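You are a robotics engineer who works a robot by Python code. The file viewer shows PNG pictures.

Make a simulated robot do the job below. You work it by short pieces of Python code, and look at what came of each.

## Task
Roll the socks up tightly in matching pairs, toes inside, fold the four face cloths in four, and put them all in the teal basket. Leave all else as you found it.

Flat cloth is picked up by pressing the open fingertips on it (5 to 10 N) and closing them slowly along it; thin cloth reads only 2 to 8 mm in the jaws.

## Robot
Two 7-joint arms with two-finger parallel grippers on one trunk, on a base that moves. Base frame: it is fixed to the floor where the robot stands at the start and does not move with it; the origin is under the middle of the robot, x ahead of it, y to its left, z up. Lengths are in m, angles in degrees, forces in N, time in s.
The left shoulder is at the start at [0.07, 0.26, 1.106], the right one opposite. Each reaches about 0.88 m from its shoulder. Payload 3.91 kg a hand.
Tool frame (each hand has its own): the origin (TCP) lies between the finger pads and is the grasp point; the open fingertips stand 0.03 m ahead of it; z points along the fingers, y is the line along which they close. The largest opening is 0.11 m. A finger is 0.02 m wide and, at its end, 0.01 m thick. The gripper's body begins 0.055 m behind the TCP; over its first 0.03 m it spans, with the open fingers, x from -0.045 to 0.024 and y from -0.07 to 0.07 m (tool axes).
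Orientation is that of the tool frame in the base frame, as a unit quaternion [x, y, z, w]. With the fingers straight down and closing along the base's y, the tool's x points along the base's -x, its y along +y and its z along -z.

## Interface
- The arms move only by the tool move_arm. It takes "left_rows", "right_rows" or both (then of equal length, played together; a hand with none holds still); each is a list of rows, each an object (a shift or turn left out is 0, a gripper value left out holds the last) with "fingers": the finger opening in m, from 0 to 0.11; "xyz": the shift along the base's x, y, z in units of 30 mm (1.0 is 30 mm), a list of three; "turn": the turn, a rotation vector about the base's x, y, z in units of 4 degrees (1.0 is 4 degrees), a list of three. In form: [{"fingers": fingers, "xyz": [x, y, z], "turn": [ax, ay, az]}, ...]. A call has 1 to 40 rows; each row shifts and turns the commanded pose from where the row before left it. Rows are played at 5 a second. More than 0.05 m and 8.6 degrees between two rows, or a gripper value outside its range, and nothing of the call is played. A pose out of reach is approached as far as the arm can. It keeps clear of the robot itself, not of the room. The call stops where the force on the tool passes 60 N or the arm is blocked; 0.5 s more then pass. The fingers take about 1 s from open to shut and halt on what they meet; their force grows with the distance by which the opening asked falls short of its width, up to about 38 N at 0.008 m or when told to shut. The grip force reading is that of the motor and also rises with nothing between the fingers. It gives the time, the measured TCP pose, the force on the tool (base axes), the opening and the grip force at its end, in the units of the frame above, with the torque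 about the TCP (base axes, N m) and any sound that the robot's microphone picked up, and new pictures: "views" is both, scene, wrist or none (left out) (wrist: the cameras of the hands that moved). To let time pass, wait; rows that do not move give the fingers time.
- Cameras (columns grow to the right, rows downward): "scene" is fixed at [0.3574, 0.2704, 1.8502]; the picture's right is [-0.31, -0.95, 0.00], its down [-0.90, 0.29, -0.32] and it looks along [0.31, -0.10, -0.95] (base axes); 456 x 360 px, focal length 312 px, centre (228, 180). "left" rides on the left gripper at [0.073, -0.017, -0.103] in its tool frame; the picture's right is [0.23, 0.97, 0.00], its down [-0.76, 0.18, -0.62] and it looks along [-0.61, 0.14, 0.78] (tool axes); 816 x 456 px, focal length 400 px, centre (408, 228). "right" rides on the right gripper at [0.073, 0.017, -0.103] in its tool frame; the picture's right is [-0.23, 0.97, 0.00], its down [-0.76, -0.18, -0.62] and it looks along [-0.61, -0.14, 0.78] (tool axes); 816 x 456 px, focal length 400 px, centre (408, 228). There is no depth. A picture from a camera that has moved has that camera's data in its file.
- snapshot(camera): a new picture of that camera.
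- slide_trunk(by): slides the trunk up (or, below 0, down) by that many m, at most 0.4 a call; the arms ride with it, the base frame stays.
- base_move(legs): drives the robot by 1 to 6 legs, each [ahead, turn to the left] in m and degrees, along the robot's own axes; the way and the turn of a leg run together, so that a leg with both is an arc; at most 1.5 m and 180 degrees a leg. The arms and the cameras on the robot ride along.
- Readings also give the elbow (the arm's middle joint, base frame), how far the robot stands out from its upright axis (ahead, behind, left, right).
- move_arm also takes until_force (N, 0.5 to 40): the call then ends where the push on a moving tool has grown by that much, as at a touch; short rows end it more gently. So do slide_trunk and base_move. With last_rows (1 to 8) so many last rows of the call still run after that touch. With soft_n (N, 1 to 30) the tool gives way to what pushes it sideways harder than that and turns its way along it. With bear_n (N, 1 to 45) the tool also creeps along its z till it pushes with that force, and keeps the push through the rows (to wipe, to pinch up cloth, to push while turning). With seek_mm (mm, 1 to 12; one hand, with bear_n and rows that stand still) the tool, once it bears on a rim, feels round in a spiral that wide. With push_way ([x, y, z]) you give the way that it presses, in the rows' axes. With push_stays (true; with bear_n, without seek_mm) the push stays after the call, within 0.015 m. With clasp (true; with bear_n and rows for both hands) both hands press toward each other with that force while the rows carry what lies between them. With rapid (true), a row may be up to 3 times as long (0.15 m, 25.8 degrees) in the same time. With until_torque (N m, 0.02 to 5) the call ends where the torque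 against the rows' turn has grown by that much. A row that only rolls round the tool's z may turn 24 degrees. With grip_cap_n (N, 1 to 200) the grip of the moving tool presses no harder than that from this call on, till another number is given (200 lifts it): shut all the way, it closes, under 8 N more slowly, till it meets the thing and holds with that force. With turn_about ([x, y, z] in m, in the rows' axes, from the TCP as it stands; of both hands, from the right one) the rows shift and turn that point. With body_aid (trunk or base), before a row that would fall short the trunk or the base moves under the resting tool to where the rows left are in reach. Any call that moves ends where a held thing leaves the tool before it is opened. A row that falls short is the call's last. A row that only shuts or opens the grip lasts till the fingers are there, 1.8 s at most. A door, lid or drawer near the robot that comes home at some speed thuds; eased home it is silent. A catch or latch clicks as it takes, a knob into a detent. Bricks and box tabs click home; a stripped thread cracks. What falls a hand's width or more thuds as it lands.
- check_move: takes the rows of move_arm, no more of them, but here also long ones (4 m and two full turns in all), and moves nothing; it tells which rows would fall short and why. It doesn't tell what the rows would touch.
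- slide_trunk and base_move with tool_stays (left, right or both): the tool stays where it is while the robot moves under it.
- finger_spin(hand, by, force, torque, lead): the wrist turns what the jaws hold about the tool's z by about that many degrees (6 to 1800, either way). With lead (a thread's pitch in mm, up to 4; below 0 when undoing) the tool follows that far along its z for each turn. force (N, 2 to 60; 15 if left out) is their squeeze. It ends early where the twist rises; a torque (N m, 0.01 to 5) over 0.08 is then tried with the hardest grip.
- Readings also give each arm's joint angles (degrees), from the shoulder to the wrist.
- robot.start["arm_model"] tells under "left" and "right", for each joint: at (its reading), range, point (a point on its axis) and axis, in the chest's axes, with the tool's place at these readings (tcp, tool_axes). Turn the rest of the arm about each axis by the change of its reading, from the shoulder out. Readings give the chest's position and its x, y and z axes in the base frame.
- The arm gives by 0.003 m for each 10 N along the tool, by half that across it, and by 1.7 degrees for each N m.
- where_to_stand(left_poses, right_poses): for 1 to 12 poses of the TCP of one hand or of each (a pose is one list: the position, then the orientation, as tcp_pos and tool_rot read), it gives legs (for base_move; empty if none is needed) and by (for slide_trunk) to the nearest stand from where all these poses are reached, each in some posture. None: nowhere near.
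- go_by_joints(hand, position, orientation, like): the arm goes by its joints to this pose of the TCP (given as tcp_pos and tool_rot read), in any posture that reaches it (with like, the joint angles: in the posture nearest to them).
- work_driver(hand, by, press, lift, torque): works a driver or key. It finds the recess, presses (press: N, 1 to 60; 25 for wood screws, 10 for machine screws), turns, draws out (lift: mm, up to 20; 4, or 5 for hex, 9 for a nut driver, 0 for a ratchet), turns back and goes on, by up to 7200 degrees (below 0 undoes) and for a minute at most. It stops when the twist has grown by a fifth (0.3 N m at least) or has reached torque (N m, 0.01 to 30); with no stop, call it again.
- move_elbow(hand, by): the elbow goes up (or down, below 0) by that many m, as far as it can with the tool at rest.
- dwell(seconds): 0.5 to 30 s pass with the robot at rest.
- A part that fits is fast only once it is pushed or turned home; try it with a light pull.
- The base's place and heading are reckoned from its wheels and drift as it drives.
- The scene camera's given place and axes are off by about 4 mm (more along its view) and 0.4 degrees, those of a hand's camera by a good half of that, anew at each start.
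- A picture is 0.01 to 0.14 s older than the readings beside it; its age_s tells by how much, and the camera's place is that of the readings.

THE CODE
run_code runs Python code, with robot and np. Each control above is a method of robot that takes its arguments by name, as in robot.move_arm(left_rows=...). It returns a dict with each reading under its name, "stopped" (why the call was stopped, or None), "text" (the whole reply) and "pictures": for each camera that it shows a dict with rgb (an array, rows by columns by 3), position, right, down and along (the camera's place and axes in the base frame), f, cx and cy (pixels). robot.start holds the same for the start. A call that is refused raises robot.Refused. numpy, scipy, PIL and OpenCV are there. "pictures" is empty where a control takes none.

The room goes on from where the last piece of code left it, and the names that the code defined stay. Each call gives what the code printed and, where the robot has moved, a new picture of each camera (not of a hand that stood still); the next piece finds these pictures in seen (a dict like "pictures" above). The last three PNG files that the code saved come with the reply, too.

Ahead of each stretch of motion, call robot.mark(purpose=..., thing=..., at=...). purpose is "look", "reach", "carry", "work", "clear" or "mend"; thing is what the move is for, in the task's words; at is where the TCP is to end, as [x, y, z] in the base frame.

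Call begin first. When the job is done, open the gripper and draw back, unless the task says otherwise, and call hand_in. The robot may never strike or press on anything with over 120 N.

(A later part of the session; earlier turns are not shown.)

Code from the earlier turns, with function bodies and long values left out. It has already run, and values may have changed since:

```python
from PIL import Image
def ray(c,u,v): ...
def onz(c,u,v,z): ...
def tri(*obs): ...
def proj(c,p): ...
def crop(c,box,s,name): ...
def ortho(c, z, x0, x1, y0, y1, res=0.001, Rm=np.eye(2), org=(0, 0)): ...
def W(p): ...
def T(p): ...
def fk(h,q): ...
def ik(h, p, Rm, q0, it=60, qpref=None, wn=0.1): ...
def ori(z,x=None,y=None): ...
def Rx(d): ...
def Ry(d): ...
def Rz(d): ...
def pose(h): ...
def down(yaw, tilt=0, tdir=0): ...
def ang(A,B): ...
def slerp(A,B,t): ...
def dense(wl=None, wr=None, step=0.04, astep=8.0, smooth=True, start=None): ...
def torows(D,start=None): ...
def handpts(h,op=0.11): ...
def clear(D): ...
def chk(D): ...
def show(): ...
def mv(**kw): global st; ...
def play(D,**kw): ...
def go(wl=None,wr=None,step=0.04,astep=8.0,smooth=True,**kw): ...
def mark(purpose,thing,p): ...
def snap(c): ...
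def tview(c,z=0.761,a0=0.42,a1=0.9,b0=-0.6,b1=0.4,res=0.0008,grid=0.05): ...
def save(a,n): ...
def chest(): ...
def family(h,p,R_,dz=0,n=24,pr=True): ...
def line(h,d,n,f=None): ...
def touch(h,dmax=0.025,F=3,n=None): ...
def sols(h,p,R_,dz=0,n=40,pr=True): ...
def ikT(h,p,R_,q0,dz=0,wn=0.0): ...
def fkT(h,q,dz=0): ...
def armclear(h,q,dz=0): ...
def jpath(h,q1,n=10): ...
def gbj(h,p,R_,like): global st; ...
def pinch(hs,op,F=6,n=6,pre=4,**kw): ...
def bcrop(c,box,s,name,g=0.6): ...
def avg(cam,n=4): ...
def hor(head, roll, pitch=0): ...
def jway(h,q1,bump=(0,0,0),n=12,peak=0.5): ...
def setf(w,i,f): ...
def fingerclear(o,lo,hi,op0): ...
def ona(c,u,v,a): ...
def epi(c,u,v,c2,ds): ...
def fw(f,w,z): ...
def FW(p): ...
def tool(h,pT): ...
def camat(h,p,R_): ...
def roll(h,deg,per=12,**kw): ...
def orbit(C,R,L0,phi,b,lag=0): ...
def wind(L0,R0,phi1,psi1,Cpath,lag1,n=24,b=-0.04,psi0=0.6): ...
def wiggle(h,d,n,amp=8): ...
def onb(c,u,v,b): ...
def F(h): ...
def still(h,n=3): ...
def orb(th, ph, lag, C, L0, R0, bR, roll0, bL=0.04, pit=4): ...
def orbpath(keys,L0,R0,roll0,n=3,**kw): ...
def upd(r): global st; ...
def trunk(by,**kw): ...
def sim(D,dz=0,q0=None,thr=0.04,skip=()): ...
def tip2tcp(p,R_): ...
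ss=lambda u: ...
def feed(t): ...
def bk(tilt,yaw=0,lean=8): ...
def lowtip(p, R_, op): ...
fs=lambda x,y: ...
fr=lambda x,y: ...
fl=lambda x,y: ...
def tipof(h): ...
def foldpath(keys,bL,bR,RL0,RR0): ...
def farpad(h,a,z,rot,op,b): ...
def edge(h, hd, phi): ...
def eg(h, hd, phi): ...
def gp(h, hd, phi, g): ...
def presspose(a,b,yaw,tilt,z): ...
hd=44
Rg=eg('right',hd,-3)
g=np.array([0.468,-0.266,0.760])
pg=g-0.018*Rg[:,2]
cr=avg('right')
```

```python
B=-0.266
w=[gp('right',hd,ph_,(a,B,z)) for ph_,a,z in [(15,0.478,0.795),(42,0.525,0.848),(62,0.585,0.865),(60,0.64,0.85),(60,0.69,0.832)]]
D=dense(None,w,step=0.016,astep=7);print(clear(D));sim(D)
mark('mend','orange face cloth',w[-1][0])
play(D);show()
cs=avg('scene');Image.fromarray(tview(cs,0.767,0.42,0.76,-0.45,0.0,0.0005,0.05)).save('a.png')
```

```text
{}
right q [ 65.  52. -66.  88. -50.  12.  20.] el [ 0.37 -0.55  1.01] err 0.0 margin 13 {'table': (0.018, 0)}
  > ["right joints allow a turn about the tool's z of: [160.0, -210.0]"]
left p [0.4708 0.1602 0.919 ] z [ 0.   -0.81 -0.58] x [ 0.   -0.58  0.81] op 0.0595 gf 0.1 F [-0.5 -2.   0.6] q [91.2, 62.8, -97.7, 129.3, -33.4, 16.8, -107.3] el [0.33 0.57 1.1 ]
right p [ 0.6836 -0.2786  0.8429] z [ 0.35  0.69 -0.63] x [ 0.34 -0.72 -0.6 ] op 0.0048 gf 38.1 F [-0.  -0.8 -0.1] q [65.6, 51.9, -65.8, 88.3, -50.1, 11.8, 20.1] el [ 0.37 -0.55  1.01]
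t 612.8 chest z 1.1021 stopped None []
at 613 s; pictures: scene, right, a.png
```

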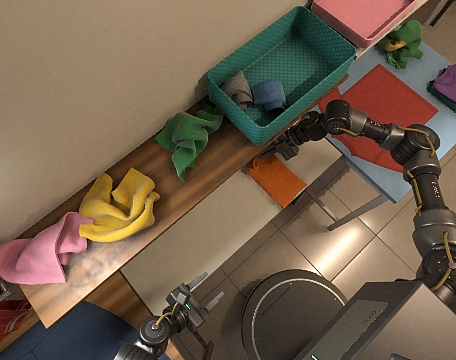

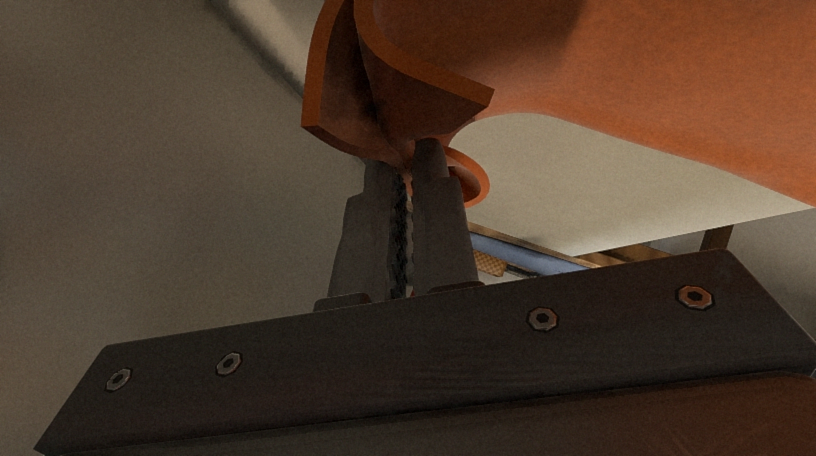

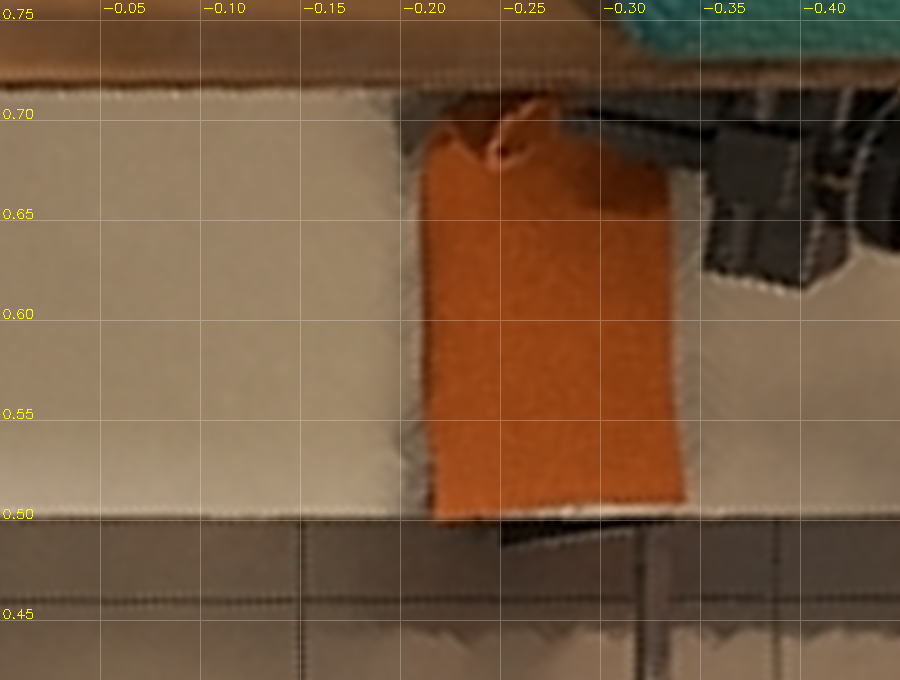

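```python
w=[gp('right',hd,ph_,(a,b_,z)) for ph_,a,b_,z in [(60,0.675,-0.267,0.853),(66,0.635,-0.269,0.872),(62,0.59,-0.271,0.868),(45,0.545,-0.274,0.842),(28,0.52,-0.276,0.808)]]
D=dense(None,w,step=0.014,astep=6);print(clear(D));sim(D)
mark('work','orange face cloth',w[-1][0])
play(D);show()
cs=avg('scene');Image.fromarray(tview(cs,0.767,0.42,0.76,-0.45,0.0,0.0005,0.05)).save('a.png')
```

```text
{}
right q [ 28.  76. -67. 126.   5.  -4. -12.] el [ 0.2  -0.63  1.  ] err 0.0 margin 17 {'shelf': (0.033, 4), 'table': (0.032, 15)}
  > ["right joints allow a turn about the tool's z of: [180.0, -160.0]"]
left p [0.4709 0.1603 0.9189] z [ 0.   -0.81 -0.58] x [ 0.   -0.58  0.81] op 0.0595 gf 0.1 F [-0.5 -2.   0.3] q [91.0, 62.8, -97.8, 129.2, -33.3, 16.7, -107.5] el [0.33 0.57 1.1 ]
right p [ 0.508  -0.2885  0.814 ] z [ 0.63  0.7  -0.34] x [ 0.61 -0.72 -0.32] op 0.0051 gf 37.8 F [ 0.3 -0.8 -0.6] q [28.0, 75.9, -67.3, 125.9, 4.8, -3.7, -12.7] el [ 0.2  -0.63  1.  ]
t 616.8 chest z 1.1035 stopped None []
at 617 s; pictures: scene, right, a.png
```

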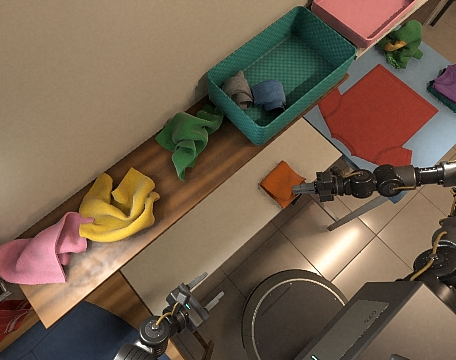

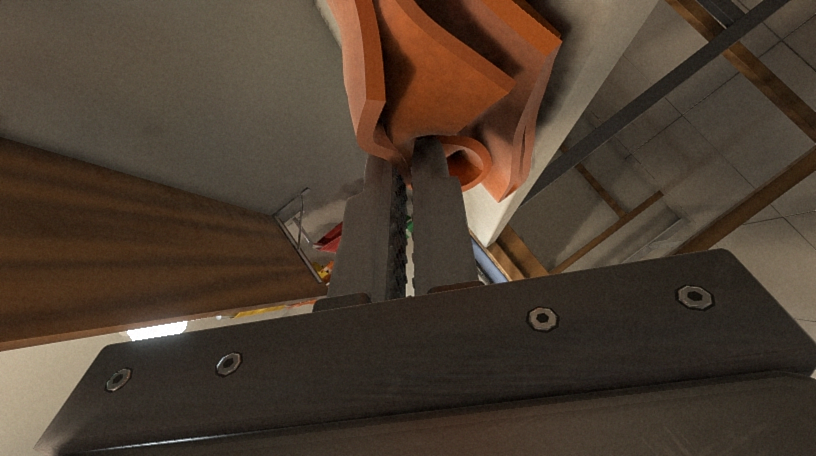

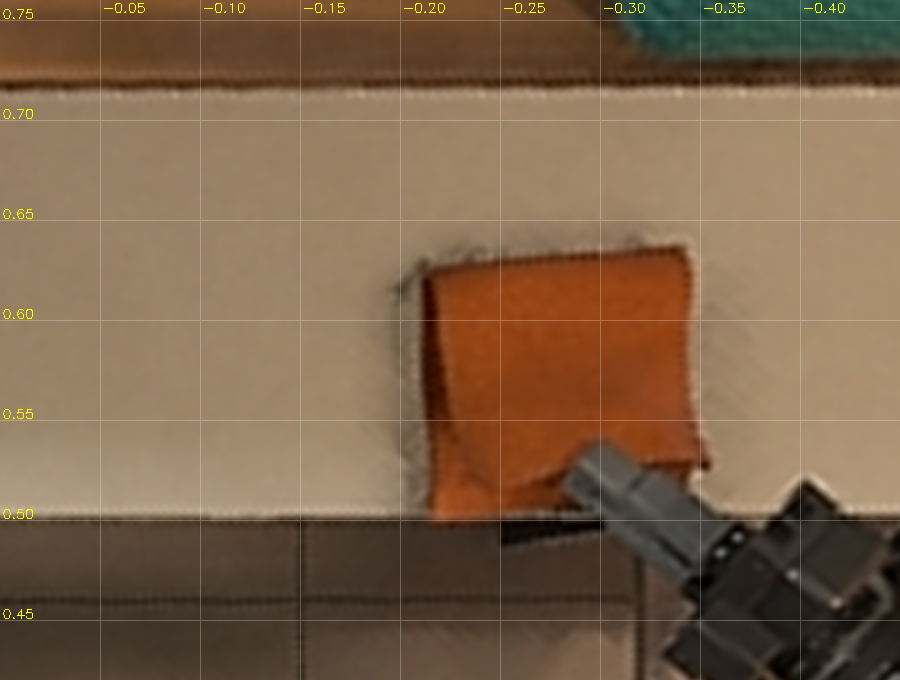

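```python
w=[gp('right',hd,18,(0.509,-0.277,0.794)),gp('right',hd,12,(0.502,-0.277,0.786))]
D=dense(None,w,step=0.009,astep=5);print(clear(D));sim(D)
play(D)
p,R_=pose('right')
mark('clear','orange face cloth',p-0.035*R_[:,2])
mv(right_rows=[{'fingers':0.012},{'fingers':0.012}]+line('right',-0.035*R_[:,2],4,0.012));show()
cs=avg('scene');Image.fromarray(tview(cs,0.772,0.42,0.70,-0.45,-0.1,0.0004,0.05)).save('a.png')
cr=avg('right');bcrop(cr,(250,0,650,300),2.4,'r.png',0.7)
```

```text
{('right', 'table'): (0.021, 3)}
right q [ 17.  72. -71. 121.  24.   5. -34.] el [ 0.18 -0.62  0.97] err 0.0 margin 19 {'table': (0.014, 3)}
  > ["right joints allow a turn about the tool's z of: [200.0, -140.0]"]
  > ["right joints allow a turn about the tool's z of: [200.0, -130.0]"]
left p [0.4707 0.1602 0.919 ] z [ 0.   -0.81 -0.58] x [ 0.   -0.58  0.81] op 0.0595 gf 0.1 F [-0.6 -2.   0.1] q [91.0, 62.8, -97.8, 129.2, -33.3, 16.8, -107.5] el [0.33 0.57 1.1 ]
right p [ 0.465  -0.3134  0.7943] z [ 0.7   0.69 -0.14] x [ 0.68 -0.72 -0.14] op 0.0119 gf 0.1 F [ 0.6 -0.3 -0.9] q [12.8, 76.8, -70.7, 122.8, 28.5, 9.4, -34.1] el [ 0.16 -0.63  0.99]
t 620.2 chest z 1.1034 stopped None []
at 620 s; pictures: scene, right, a.png, r.png
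```

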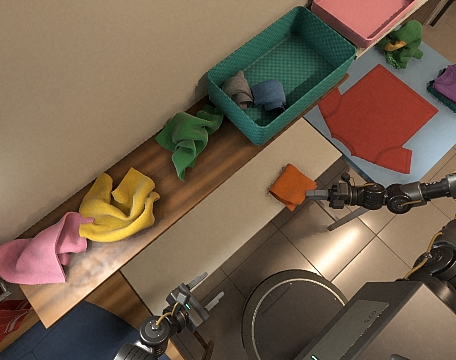

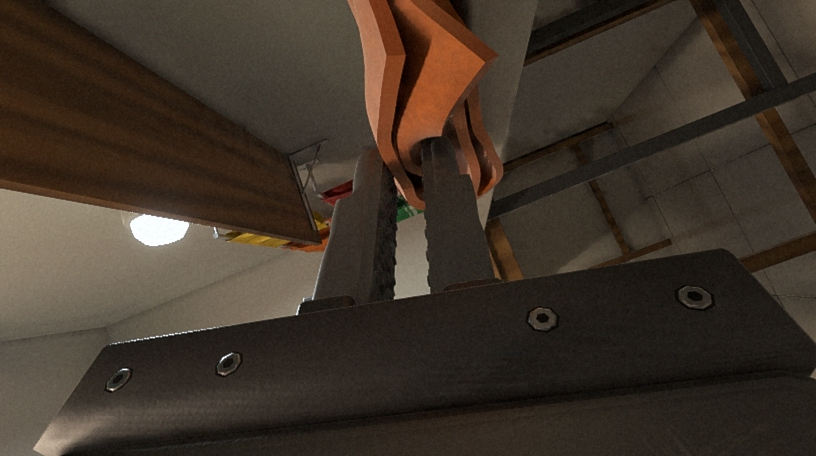

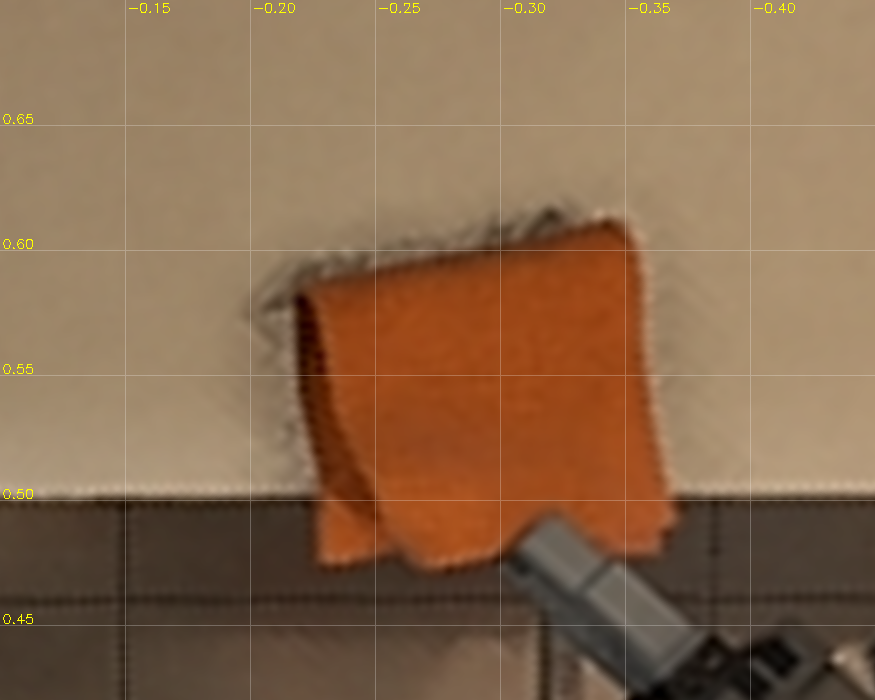

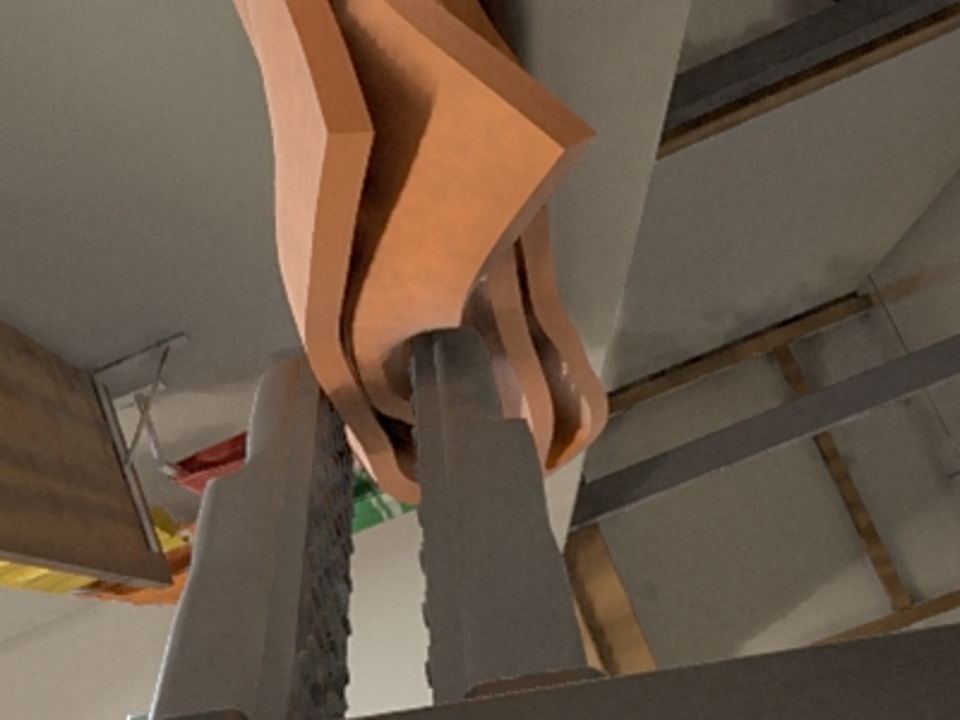

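```python
def lowtip(h,hd,phi,t,op):
    # TCP such that the lower finger's pad tip (centre) is at t
    R_=eg(h,hd,phi);u=Ry(phi)@np.array([0,0,1.]);return (np.array(t,float)+u*op/2-0.03*R_[:,2],R_,op)
p,R_=pose('right');t0=p+0.03*R_[:,2]-Ry(12)@np.array([0,0,0.006]);print(t0)
w=[lowtip('right',hd,ph,t0+d,op) for ph,d,op in [(25,(0.001,0.008,-0.002),0.03),(50,(0.001,0.012,-0.003),0.045),(72,(-0.001,0.012,-0.002),0.045),(75,(-0.012,0.012,0.022),0.045)]]
D=dense(None,w,step=0.012,astep=7);print(clear(D));sim(D)
play(D);show()
cs=avg('scene');Image.fromarray(tview(cs,0.772,0.42,0.70,-0.45,-0.1,0.0004,0.05)).save('a.png')
```

```text
[ 0.4849 -0.2926  0.7841]
{}
right q [ 51.  73. -59. 122. -50.  11.  40.] el [ 0.25 -0.63  1.03] err 0.0 margin 16 {'table': (0.021, 7)}
  > ["right joints allow a turn about the tool's z of: [130.0, -210.0]"]
left p [0.4707 0.1602 0.9189] z [ 0.   -0.81 -0.58] x [ 0.   -0.58  0.81] op 0.0595 gf 0.1 F [-0.5 -2.1  0.4] q [91.2, 62.8, -97.7, 129.3, -33.4, 16.9, -107.3] el [0.33 0.57 1.1 ]
right p [ 0.4885 -0.3017  0.8324] z [ 0.19  0.69 -0.7 ] x [ 0.18 -0.72 -0.67] op 0.0449 gf 0.0 F [ 0.  -0.7 -0.6] q [52.8, 73.3, -61.3, 122.6, -49.1, 10.2, 39.9] el [ 0.25 -0.63  1.03]
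t 622.9 chest z 1.102 stopped None []
at 623 s; pictures: scene, right, a.png
```

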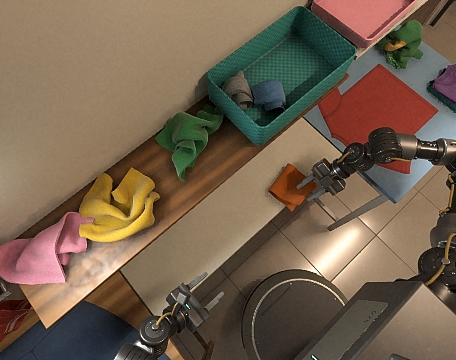

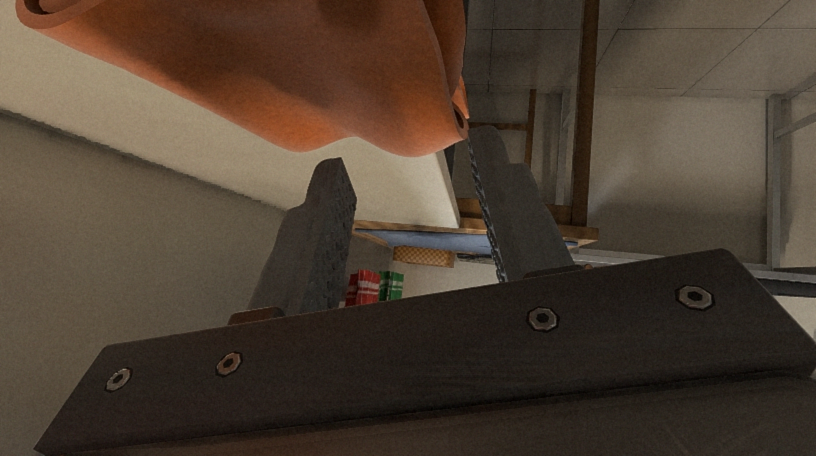

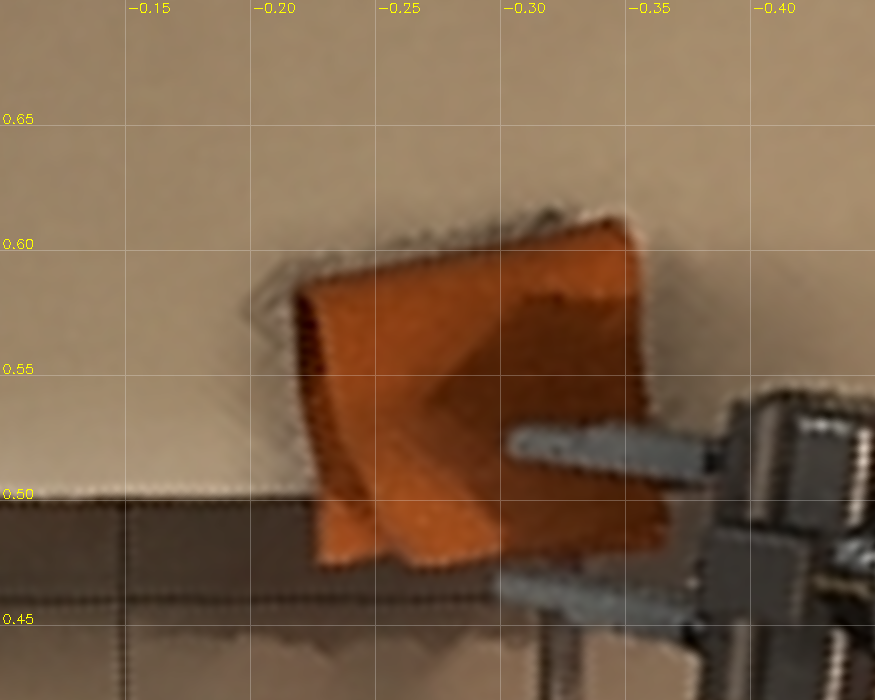

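```python
Rk=Rz(5)@eg('right',0,-4);gk=np.array([0.484,-0.296,0.762]);pk=gk-0.018*Rk[:,2]
p,R_=pose('right')
w=[((0.445,-0.305,0.825),slerp(R_,Rk,0.35),0.07),((0.42,-0.302,0.785),slerp(R_,Rk,0.8),0.07),(pk-0.05*Rk[:,2],Rk,0.07)]
D=dense(None,w,step=0.02,astep=7.5);chk(D);sim(D)
```

```text
rows 12 clear {} | every row is in reach
right q [-37.  24. -16. 126.  23.   7. -79.] el [-0.05 -0.42  0.81] err 0.0016 margin 0 {}
at 623 s; pictures: scene
```

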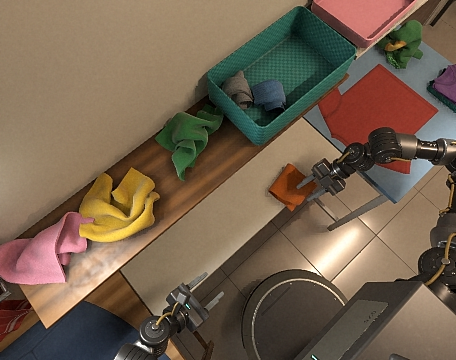

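```python
w=[((0.445,-0.31,0.815),eg('right',44,35),0.07),((0.425,-0.315,0.775),eg('right',30,5),0.07),(pk-0.05*Rk[:,2],Rk,0.07)]
D=dense(None,w,step=0.02,astep=7.5);print(clear(D));sim(D)
mark('reach','orange face cloth',pk)
play(D);show()
cs=avg('scene');Image.fromarray(tview(cs,0.772,0.42,0.70,-0.45,-0.1,0.0004,0.05)).save('a.png')
cr=avg('right');bcrop(cr,(250,0,650,300),2.4,'r.png',0.7)
```

```text
{}
right q [ -5.  49. -78. 124.  78.   3. -75.] el [ 0.11 -0.54  0.83] err 0.0 margin 6 {}
  > ["right joints allow a turn about the tool's z of: [240.0, -90.0]"]
left p [0.4709 0.1603 0.9189] z [ 0.   -0.81 -0.58] x [ 0.   -0.58  0.81] op 0.0595 gf 0.1 F [-0.5 -2.5  0.2] q [91.0, 62.8, -97.8, 129.2, -33.3, 16.7, -107.6] el [0.33 0.57 1.1 ]
right p [ 0.4173 -0.3023  0.7569] z [0.99 0.09 0.07] x [ 0.09 -1.    0.  ] op 0.07 gf 0.1 F [ 1.   0.3 -0.8] q [-8.6, 48.5, -71.8, 124.1, 73.0, 3.3, -74.6] el [ 0.1  -0.54  0.83]
t 626.3 chest z 1.1035 stopped None []
at 626 s; pictures: scene, right, a.png, r.png
```

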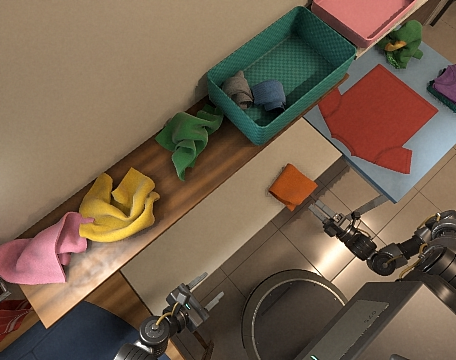

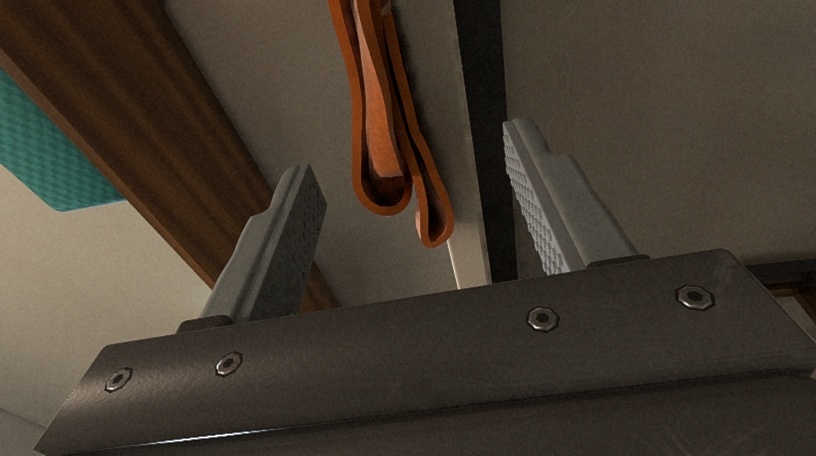

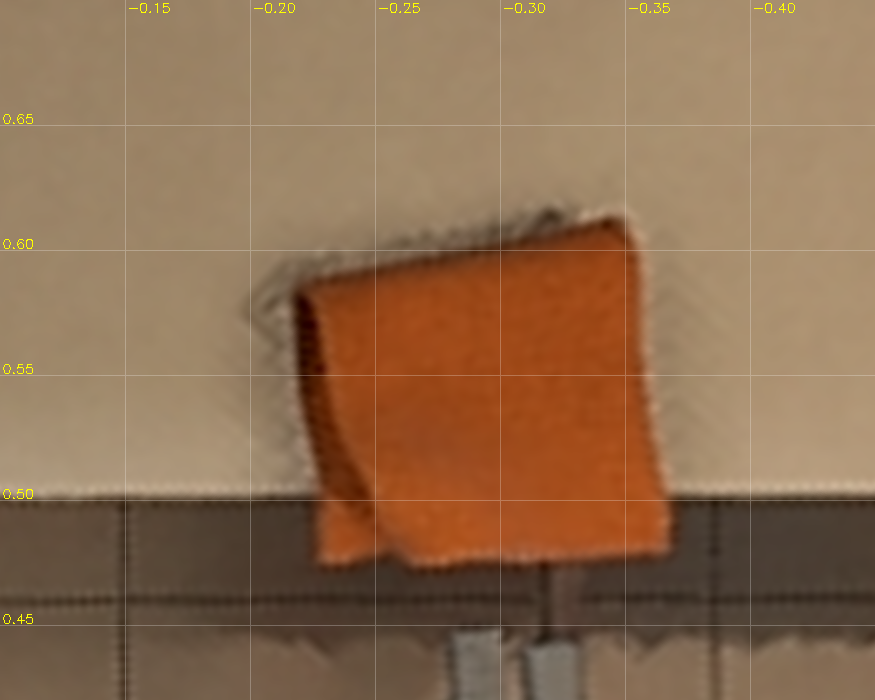

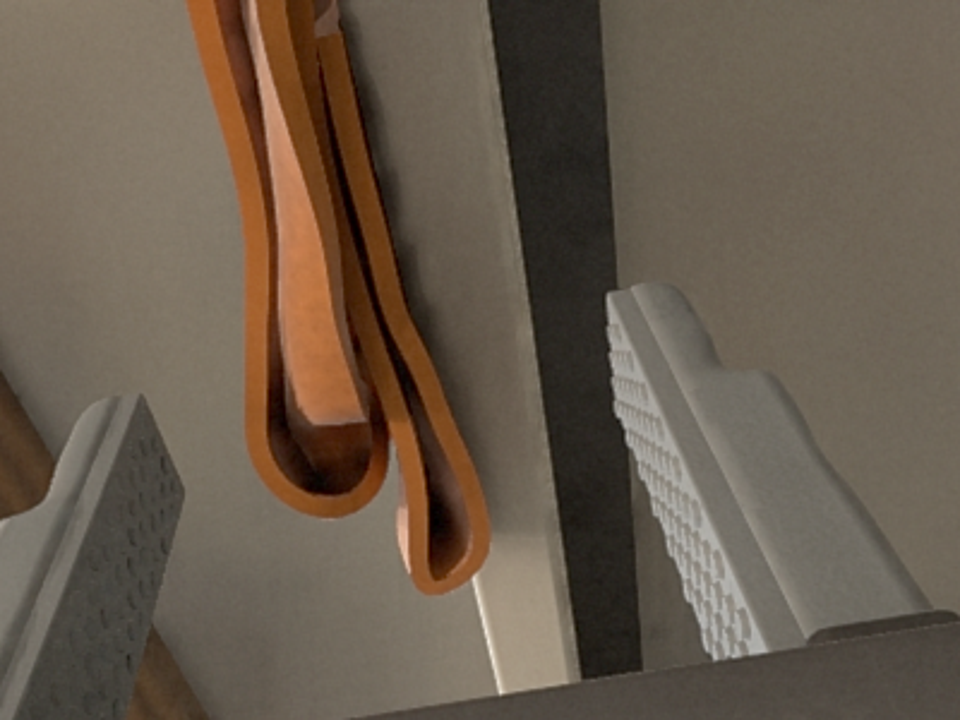

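```python
Rk=Rz(4)@eg('right',0,-2);gk=np.array([0.4835,-0.296,0.7635]);pk=gk-0.018*Rk[:,2]
go(None,[(pk,Rk,0.06)],step=0.014)
mark('carry','orange face cloth',(0.73,-0.432,1.145))
mv(right_rows=[{'fingers':0.0},{}]);show()
def cp(yaw,phi,g,f=None):
    R_=Rz(yaw)@eg('right',0,phi);return (np.array(g,float)-0.018*R_[:,2],R_,f)
wU=[cp(8,5,(0.482,-0.296,0.785)),cp(38,25,(0.495,-0.32,0.84)),cp(45,55,(0.52,-0.37,0.90)),cp(25,78,(0.535,-0.42,0.98))]
DU=dense(None,wU,step=0.025,astep=7);print(clear(DU));qU=sim(DU)
BB=-0.432
wV=[cp(12,72,(0.56,-0.43,1.32)),cp(0,58,(0.66,BB,1.355)),cp(0,56,(0.77,BB,1.33)),cp(0,62,(0.805,BB,1.25))]
DV=dense(None,wV,step=0.03,astep=7,start={'right':(wU[-1][0]+[0,0,0.25],wU[-1][1])});qV=sim(DV,dz=0.25,q0=qU)
wW=[cp(0,64,(0.803,BB,1.222)),cp(0,68,(0.785,BB,1.185)),cp(0,73,(0.76,BB,1.15)),cp(0,80,(0.74,BB,1.128))]
DW=dense(None,wW,step=0.015,astep=7,start={'right':wV[-1][:2]});qW=sim(DW,dz=0.25,q0=qV)
```

```text
> ["right joints allow a turn about the tool's z of: [240.0, -90.0]"]
  > ["right joints allow a turn about the tool's z of: [240.0, -90.0]"]
left p [0.4707 0.1604 0.9189] z [ 0.   -0.81 -0.58] x [ 0.   -0.58  0.81] op 0.0595 gf 0.1 F [-0.9 -2.1  0.3] q [91.0, 62.8, -97.7, 129.2, -33.3, 16.8, -107.5] el [0.33 0.57 1.1 ]
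right p [ 0.4656 -0.2969  0.7636] z [1.   0.07 0.03] x [ 0.07 -1.    0.  ] op 0.0082 gf 37.8 F [0.8 0.1 0.9] q [-5.3, 45.9, -64.9, 123.9, 66.7, -5.9, -75.2] el [ 0.12 -0.52  0.82]
t 628.6 chest z 1.103 stopped None []
{}
right q [ 129.   62. -111.  115.  -84.   16.   28.] el [ 0.3  -0.59  1.22] err 0.0 margin 0 {'table': (0.011, 0), 'shelf': (0.039, 15)}
right q [ 116.   33. -122.   57.  -61.   16.   28.] el [ 0.43 -0.46  1.49] err 0.0 margin 0 {'wall': (0.017, 13), 'bBack': (0.039, 13)}
right q [ 108.   33. -125.   59.  -67.   21.   28.] el [ 0.45 -0.45  1.44] err 0.0 margin 17 {'wall': (0.017, 0), 'bBack': (0.026, 1), 'bFront': (0.009, 9), 'shelf': (0.001, 9), 'bRight': (0.023, 9)}
at 629 s; pictures: scene, right
```

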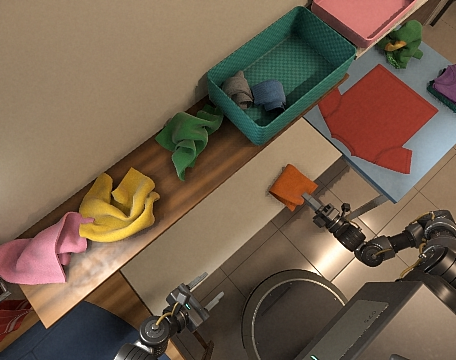

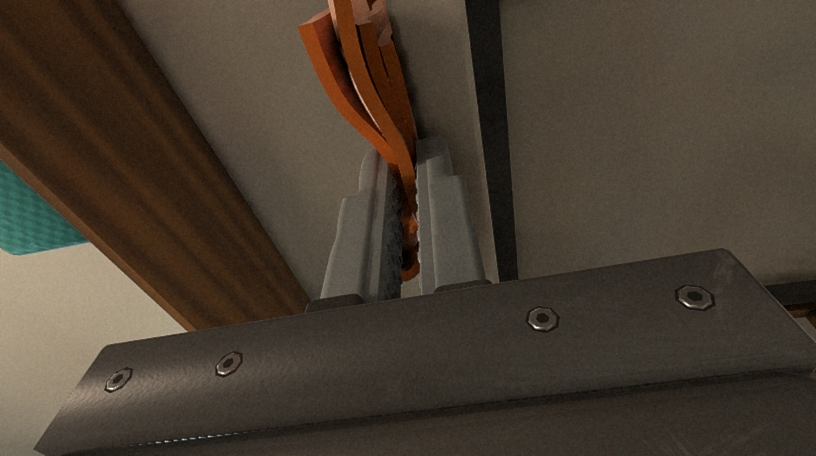

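```python
wU=[cp(8,5,(0.482,-0.296,0.785)),cp(38,25,(0.495,-0.32,0.84)),cp(45,55,(0.52,-0.37,0.90)),cp(28,72,(0.535,-0.42,0.98))]
DU=dense(None,wU,step=0.025,astep=7);chk(DU)
r=play(DU);show()
if not r['stopped']:
    trunk(0.25)
    wV=[cp(14,68,(0.56,-0.43,1.32)),cp(0,58,(0.66,BB,1.355)),cp(0,56,(0.765,BB,1.33)),cp(0,62,(0.797,BB,1.255))]
    DV=dense(None,wV,step=0.028,astep=7);chk(DV);sim(DV)
    cs=avg('scene');bcrop(cs,(270,70,400,200),6,'s.png',0.8)
```

```text
rows 15 clear {} | every row is in reach
  > ["right joints allow a turn about the tool's z of: [140.0, -190.0]"]
left p [0.4706 0.1597 0.9192] z [-0.   -0.81 -0.58] x [ 0.   -0.58  0.81] op 0.0595 gf 0.1 F [-0.8 -2.3  1. ] q [91.2, 62.8, -97.7, 129.3, -33.4, 16.9, -107.3] el [0.33 0.57 1.1 ]
right p [ 0.5303 -0.4234  0.9968] z [ 0.28  0.15 -0.95] x [ 0.47 -0.88 -0.  ] op 0.0075 gf 38.5 F [-0.1 -1.5 -0.3] q [124.5, 67.1, -103.4, 117.8, -83.2, 13.3, 24.5] el [ 0.28 -0.61  1.19]
t 632.4 chest z 1.1019 stopped None []
  > ['trunk travel left (down, up): [-0.863, 0.077]']
rows 14 clear {('right', 'wall'): (0.025, 13)} | every row is in reach
right q [ 116.   35. -118.   59.  -64.   13.   28.] el [ 0.43 -0.47  1.48] err 0.0 margin 0 {'wall': (0.025, 13)}
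at 637 s; pictures: scene, right, left, s.png
```

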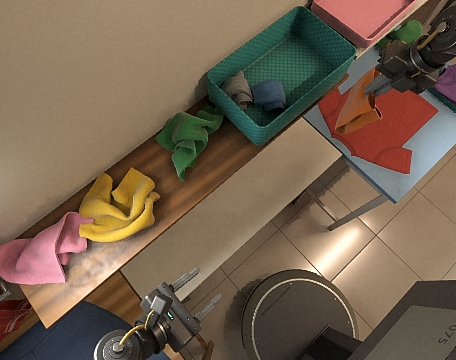

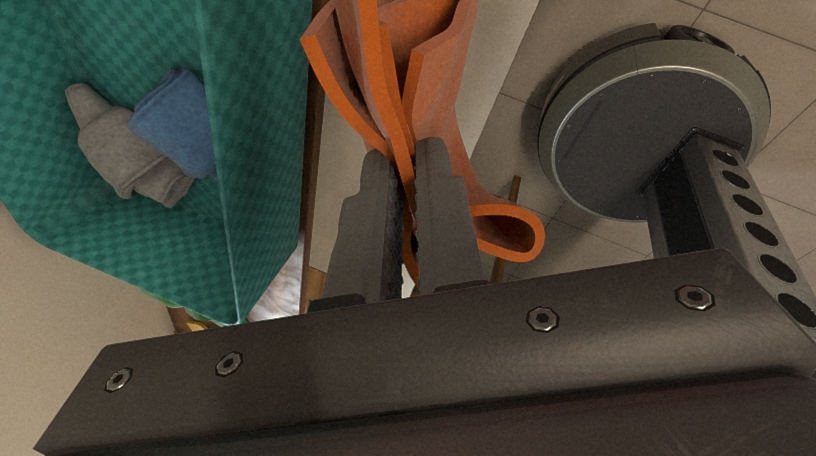

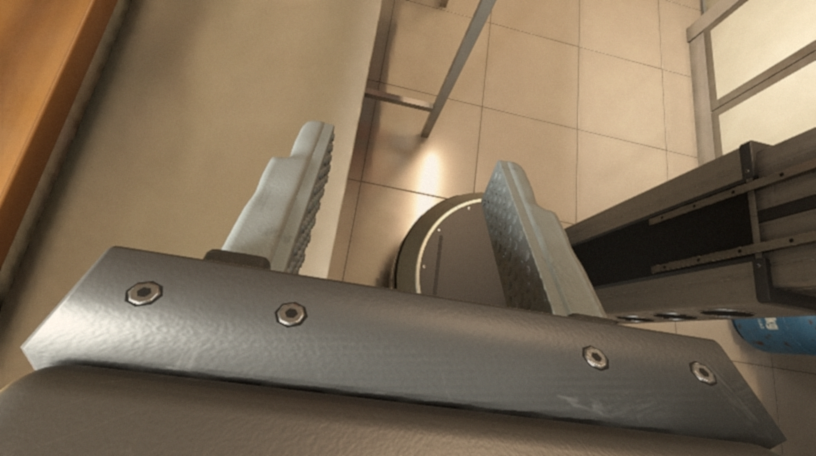

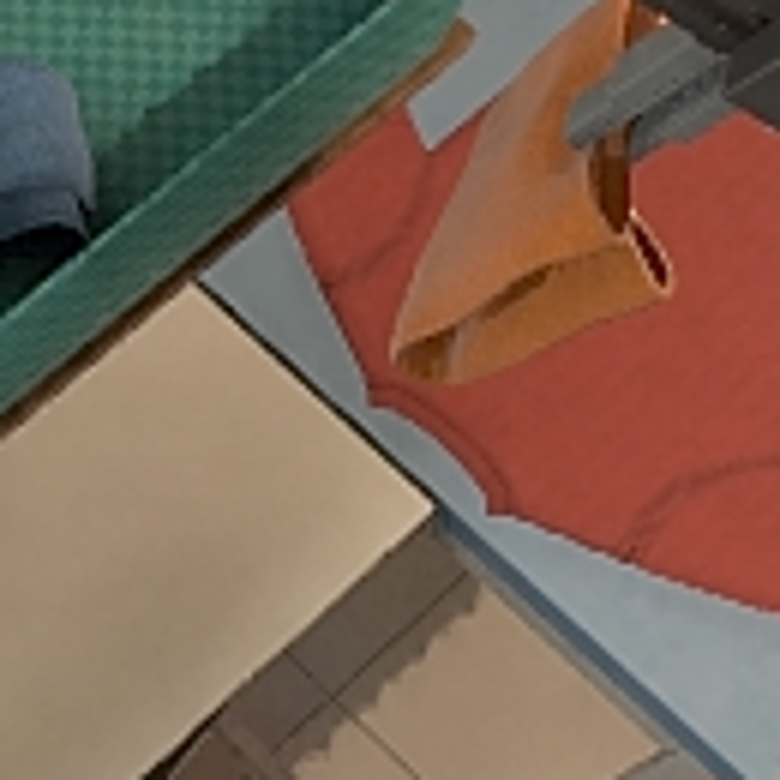

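```python
play(DV);show()
cs=avg('scene');bcrop(cs,(200,0,380,150),5,'s.png',0.7)
```

```text
> ["right joints allow a turn about the tool's z of: [160.0, -210.0]"]
left p [0.4702 0.1599 1.1689] z [-0.   -0.81 -0.58] x [ 0.   -0.58  0.81] op 0.0595 gf 0.0 F [-0.7 -2.   0.5] q [91.0, 62.8, -97.7, 129.3, -33.3, 16.7, -107.4] el [0.33 0.57 1.35]
right p [ 0.7877 -0.4315  1.2717] z [ 0.47 -0.   -0.88] x [-0. -1.  0.] op 0.0075 gf 38.1 F [ 0.2 -0.7  0.4] q [118.0, 34.2, -122.5, 60.1, -61.4, 15.5, 30.0] el [ 0.43 -0.46  1.49]
t 640.5 chest z 1.3529 stopped None []
at 641 s; pictures: scene, right, s.png
```

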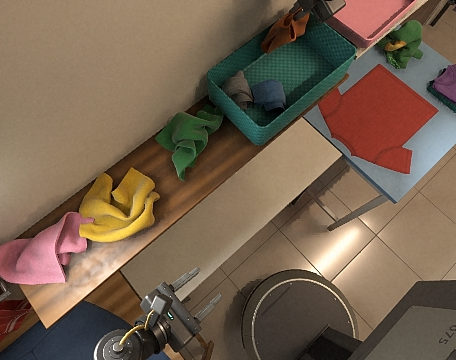

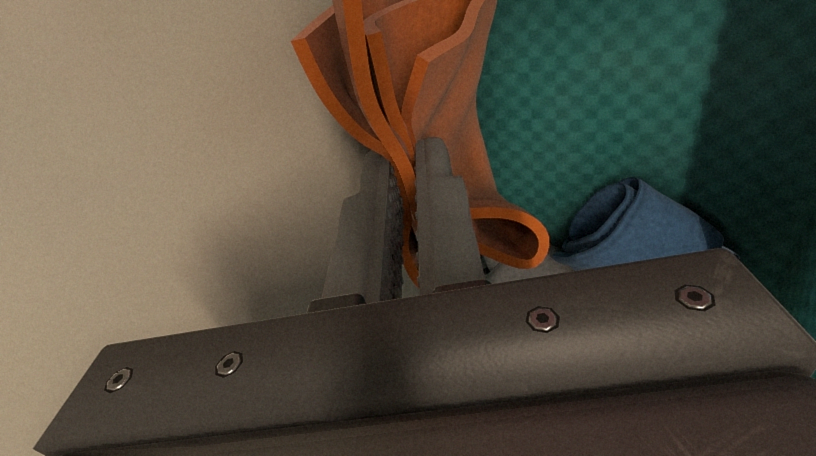

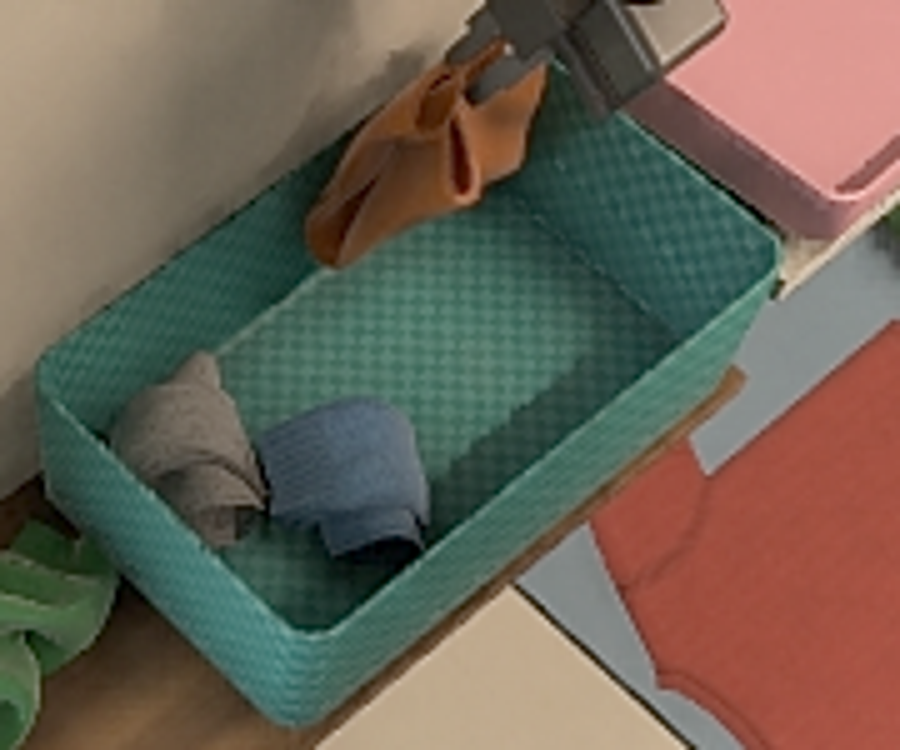

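```python
print([T(onz(cs,*uv,1.14)).round(3) for uv in [(265,53),(262,46),(305,32)]])
wW=[cp(0,62,(0.797,BB,1.222)),cp(0,65,(0.78,BB,1.185)),cp(0,70,(0.755,BB,1.152)),cp(0,78,(0.735,BB,1.130))]
DW=dense(None,wW,step=0.012,astep=7);print(clear(DW));sim(DW)
play(DW);show()
cs=avg('scene');bcrop(cs,(200,0,380,150),5,'s.png',0.7)
```

```text
[array([ 0.83 , -0.378,  1.14 ]), array([ 0.853, -0.388,  1.14 ]), array([ 0.808, -0.515,  1.14 ])]
{('right', 'wall'): (0.026, 1), ('right', 'bFront'): (0.002, 11), ('right', 'bRight'): (0.024, 11)}
right q [ 109.   35. -125.   65.  -64.   18.   32.] el [ 0.44 -0.47  1.44] err 0.0 margin 20 {'wall': (0.026, 0), 'bBack': (0.032, 2), 'bFront': (0.002, 11), 'shelf': (0.003, 11), 'bRight': (0.024, 11)}
  > ["right joints allow a turn about the tool's z of: [150.0, -210.0]"]
left p [0.4706 0.1603 1.1687] z [ 0.   -0.81 -0.58] x [ 0.   -0.58  0.81] op 0.0595 gf 0.0 F [-0.5 -1.6  0.4] q [91.1, 62.8, -97.7, 129.3, -33.3, 16.7, -107.4] el [0.33 0.57 1.35]
right p [ 0.7323 -0.4319  1.1481] z [ 0.22  0.01 -0.98] x [ 0.   -1.   -0.01] op 0.0071 gf 38.2 F [ 1.  -0.7  2.7] q [109.5, 35.8, -124.6, 65.2, -63.7, 17.8, 31.8] el [ 0.44 -0.47  1.44]
t 644.1 chest z 1.3525 stopped None []
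at 644 s; pictures: scene, right, s.png
```

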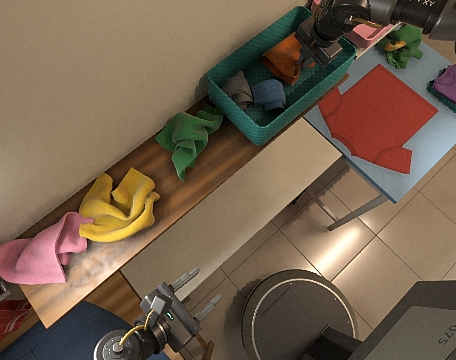

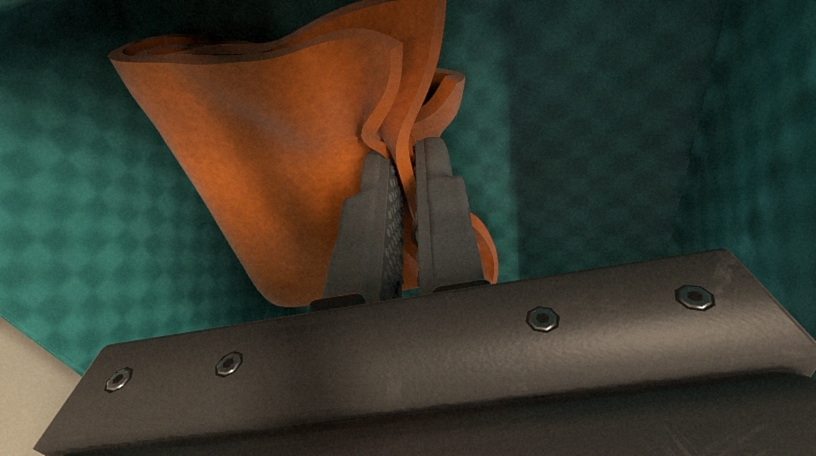

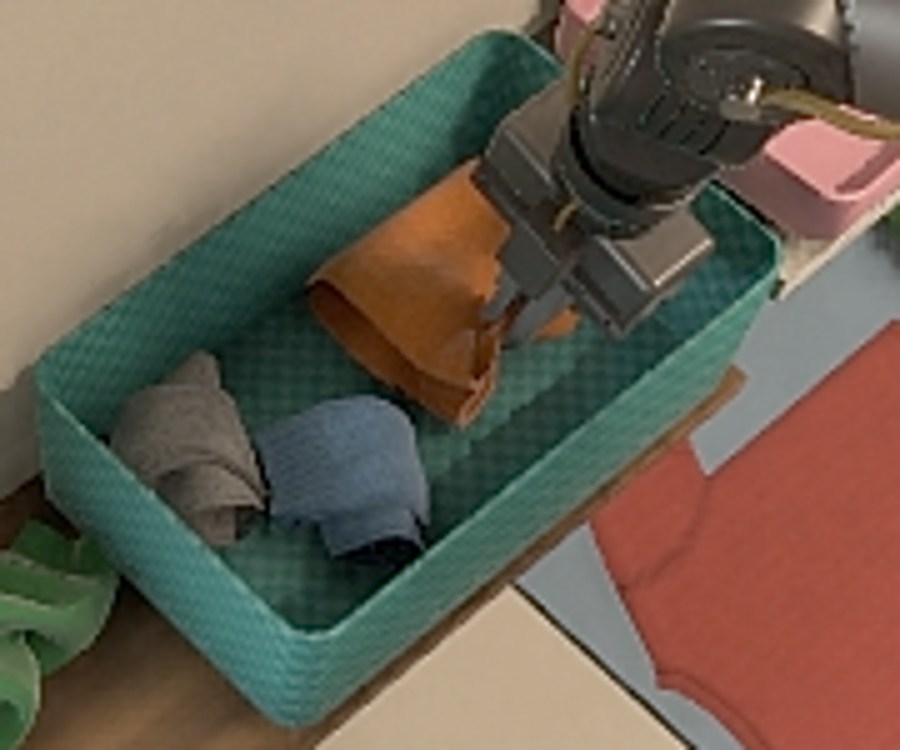

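```python
R9=eg('right',0,86)
mark('clear','orange face cloth',(0.70,BB,1.26))
w=[((0.728,BB,1.153),eg('right',0,80),0.02),((0.716,BB,1.160),R9,0.05),((0.712,BB,1.17),R9,0.05),((0.708,BB,1.20),R9,0.05),((0.70,BB,1.26),eg('right',0,80),0.05)]
D=dense(None,w,step=0.008,astep=5);D['right']=D['right'][:7]+D['right'][7:][1::2];print(clear(D),len(D['right']))
play(D);show()
cs=avg('scene');bcrop(cs,(200,0,380,150),5,'s.png',0.7)
cr=avg('right');bcrop(cr,(0,0,816,330),1.3,'r.png',0.6)
```

```text
{('right', 'bFront'): (0.0, 0)} 11
  > ["right joints allow a turn about the tool's z of: [140.0, -210.0]"]
left p [0.4706 0.1602 1.1686] z [ 0.   -0.81 -0.58] x [ 0.   -0.58  0.81] op 0.0595 gf 0.0 F [-0.6 -2.4  0.5] q [91.1, 62.8, -97.7, 129.3, -33.3, 16.7, -107.4] el [0.33 0.57 1.35]
right p [ 0.7004 -0.4323  1.2516] z [ 0.15 -0.   -0.99] x [ 0. -1.  0.] op 0.0503 gf 0.1 F [ 0.1 -0.5  0.2] q [120.7, 34.1, -125.4, 64.6, -77.6, 26.0, 27.5] el [ 0.42 -0.46  1.5 ]
t 646.9 chest z 1.3524 stopped None []
at 647 s; pictures: scene, right, s.png, r.png
```

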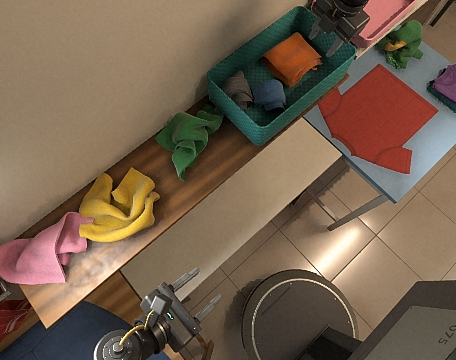

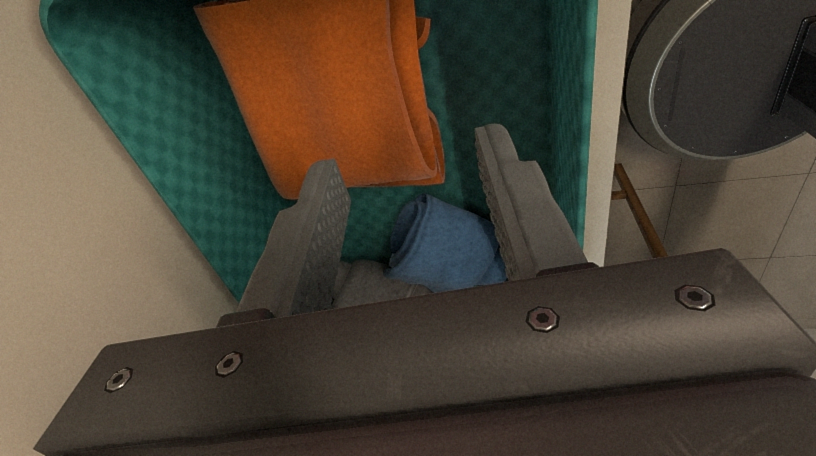

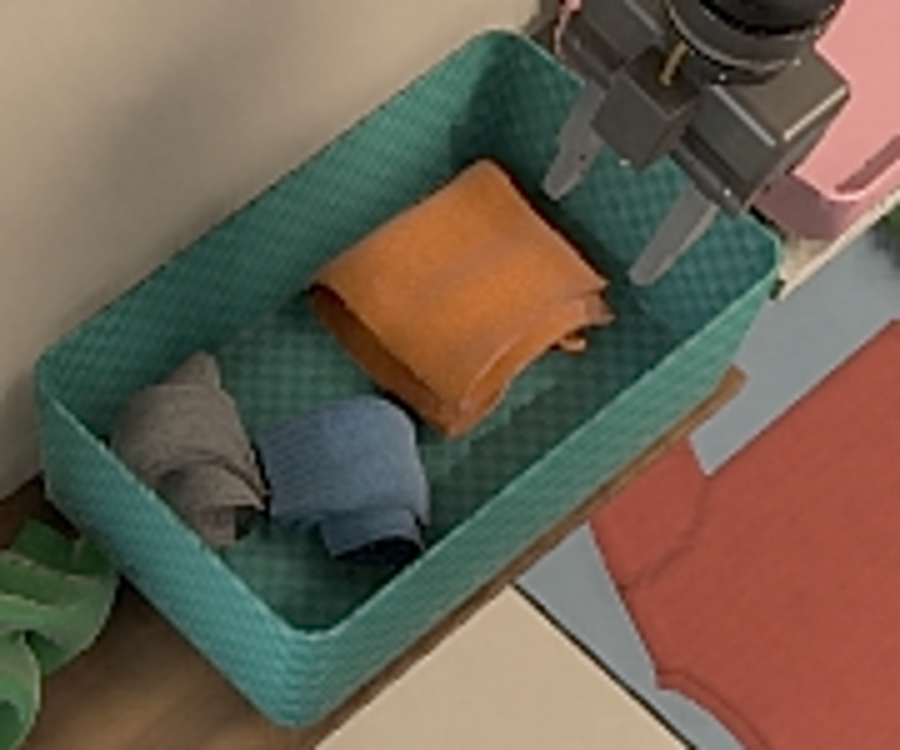

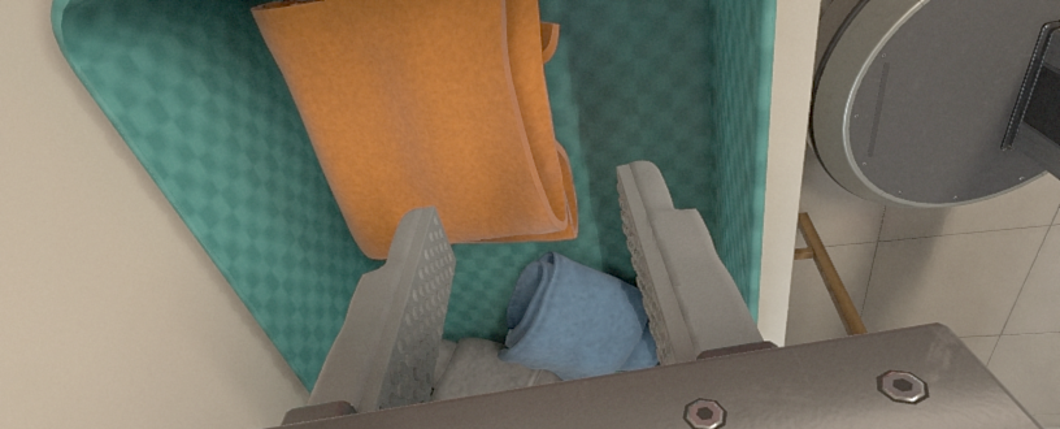

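```python
im=tview(cr,1.12,0.66,0.86,-0.54,-0.32,0.00025,0.02);im=(255*(im/255.)**0.6).astype(np.uint8);Image.fromarray(im).save('b.png')
cs=avg('scene',8);bcrop(cs,(255,25,335,95),12,'s.png',0.7)
bcrop(cr,(340,0,480,200),5,'r.png',0.6)
```

```text
at 647 s; pictures: b.png, s.png, r.png
```

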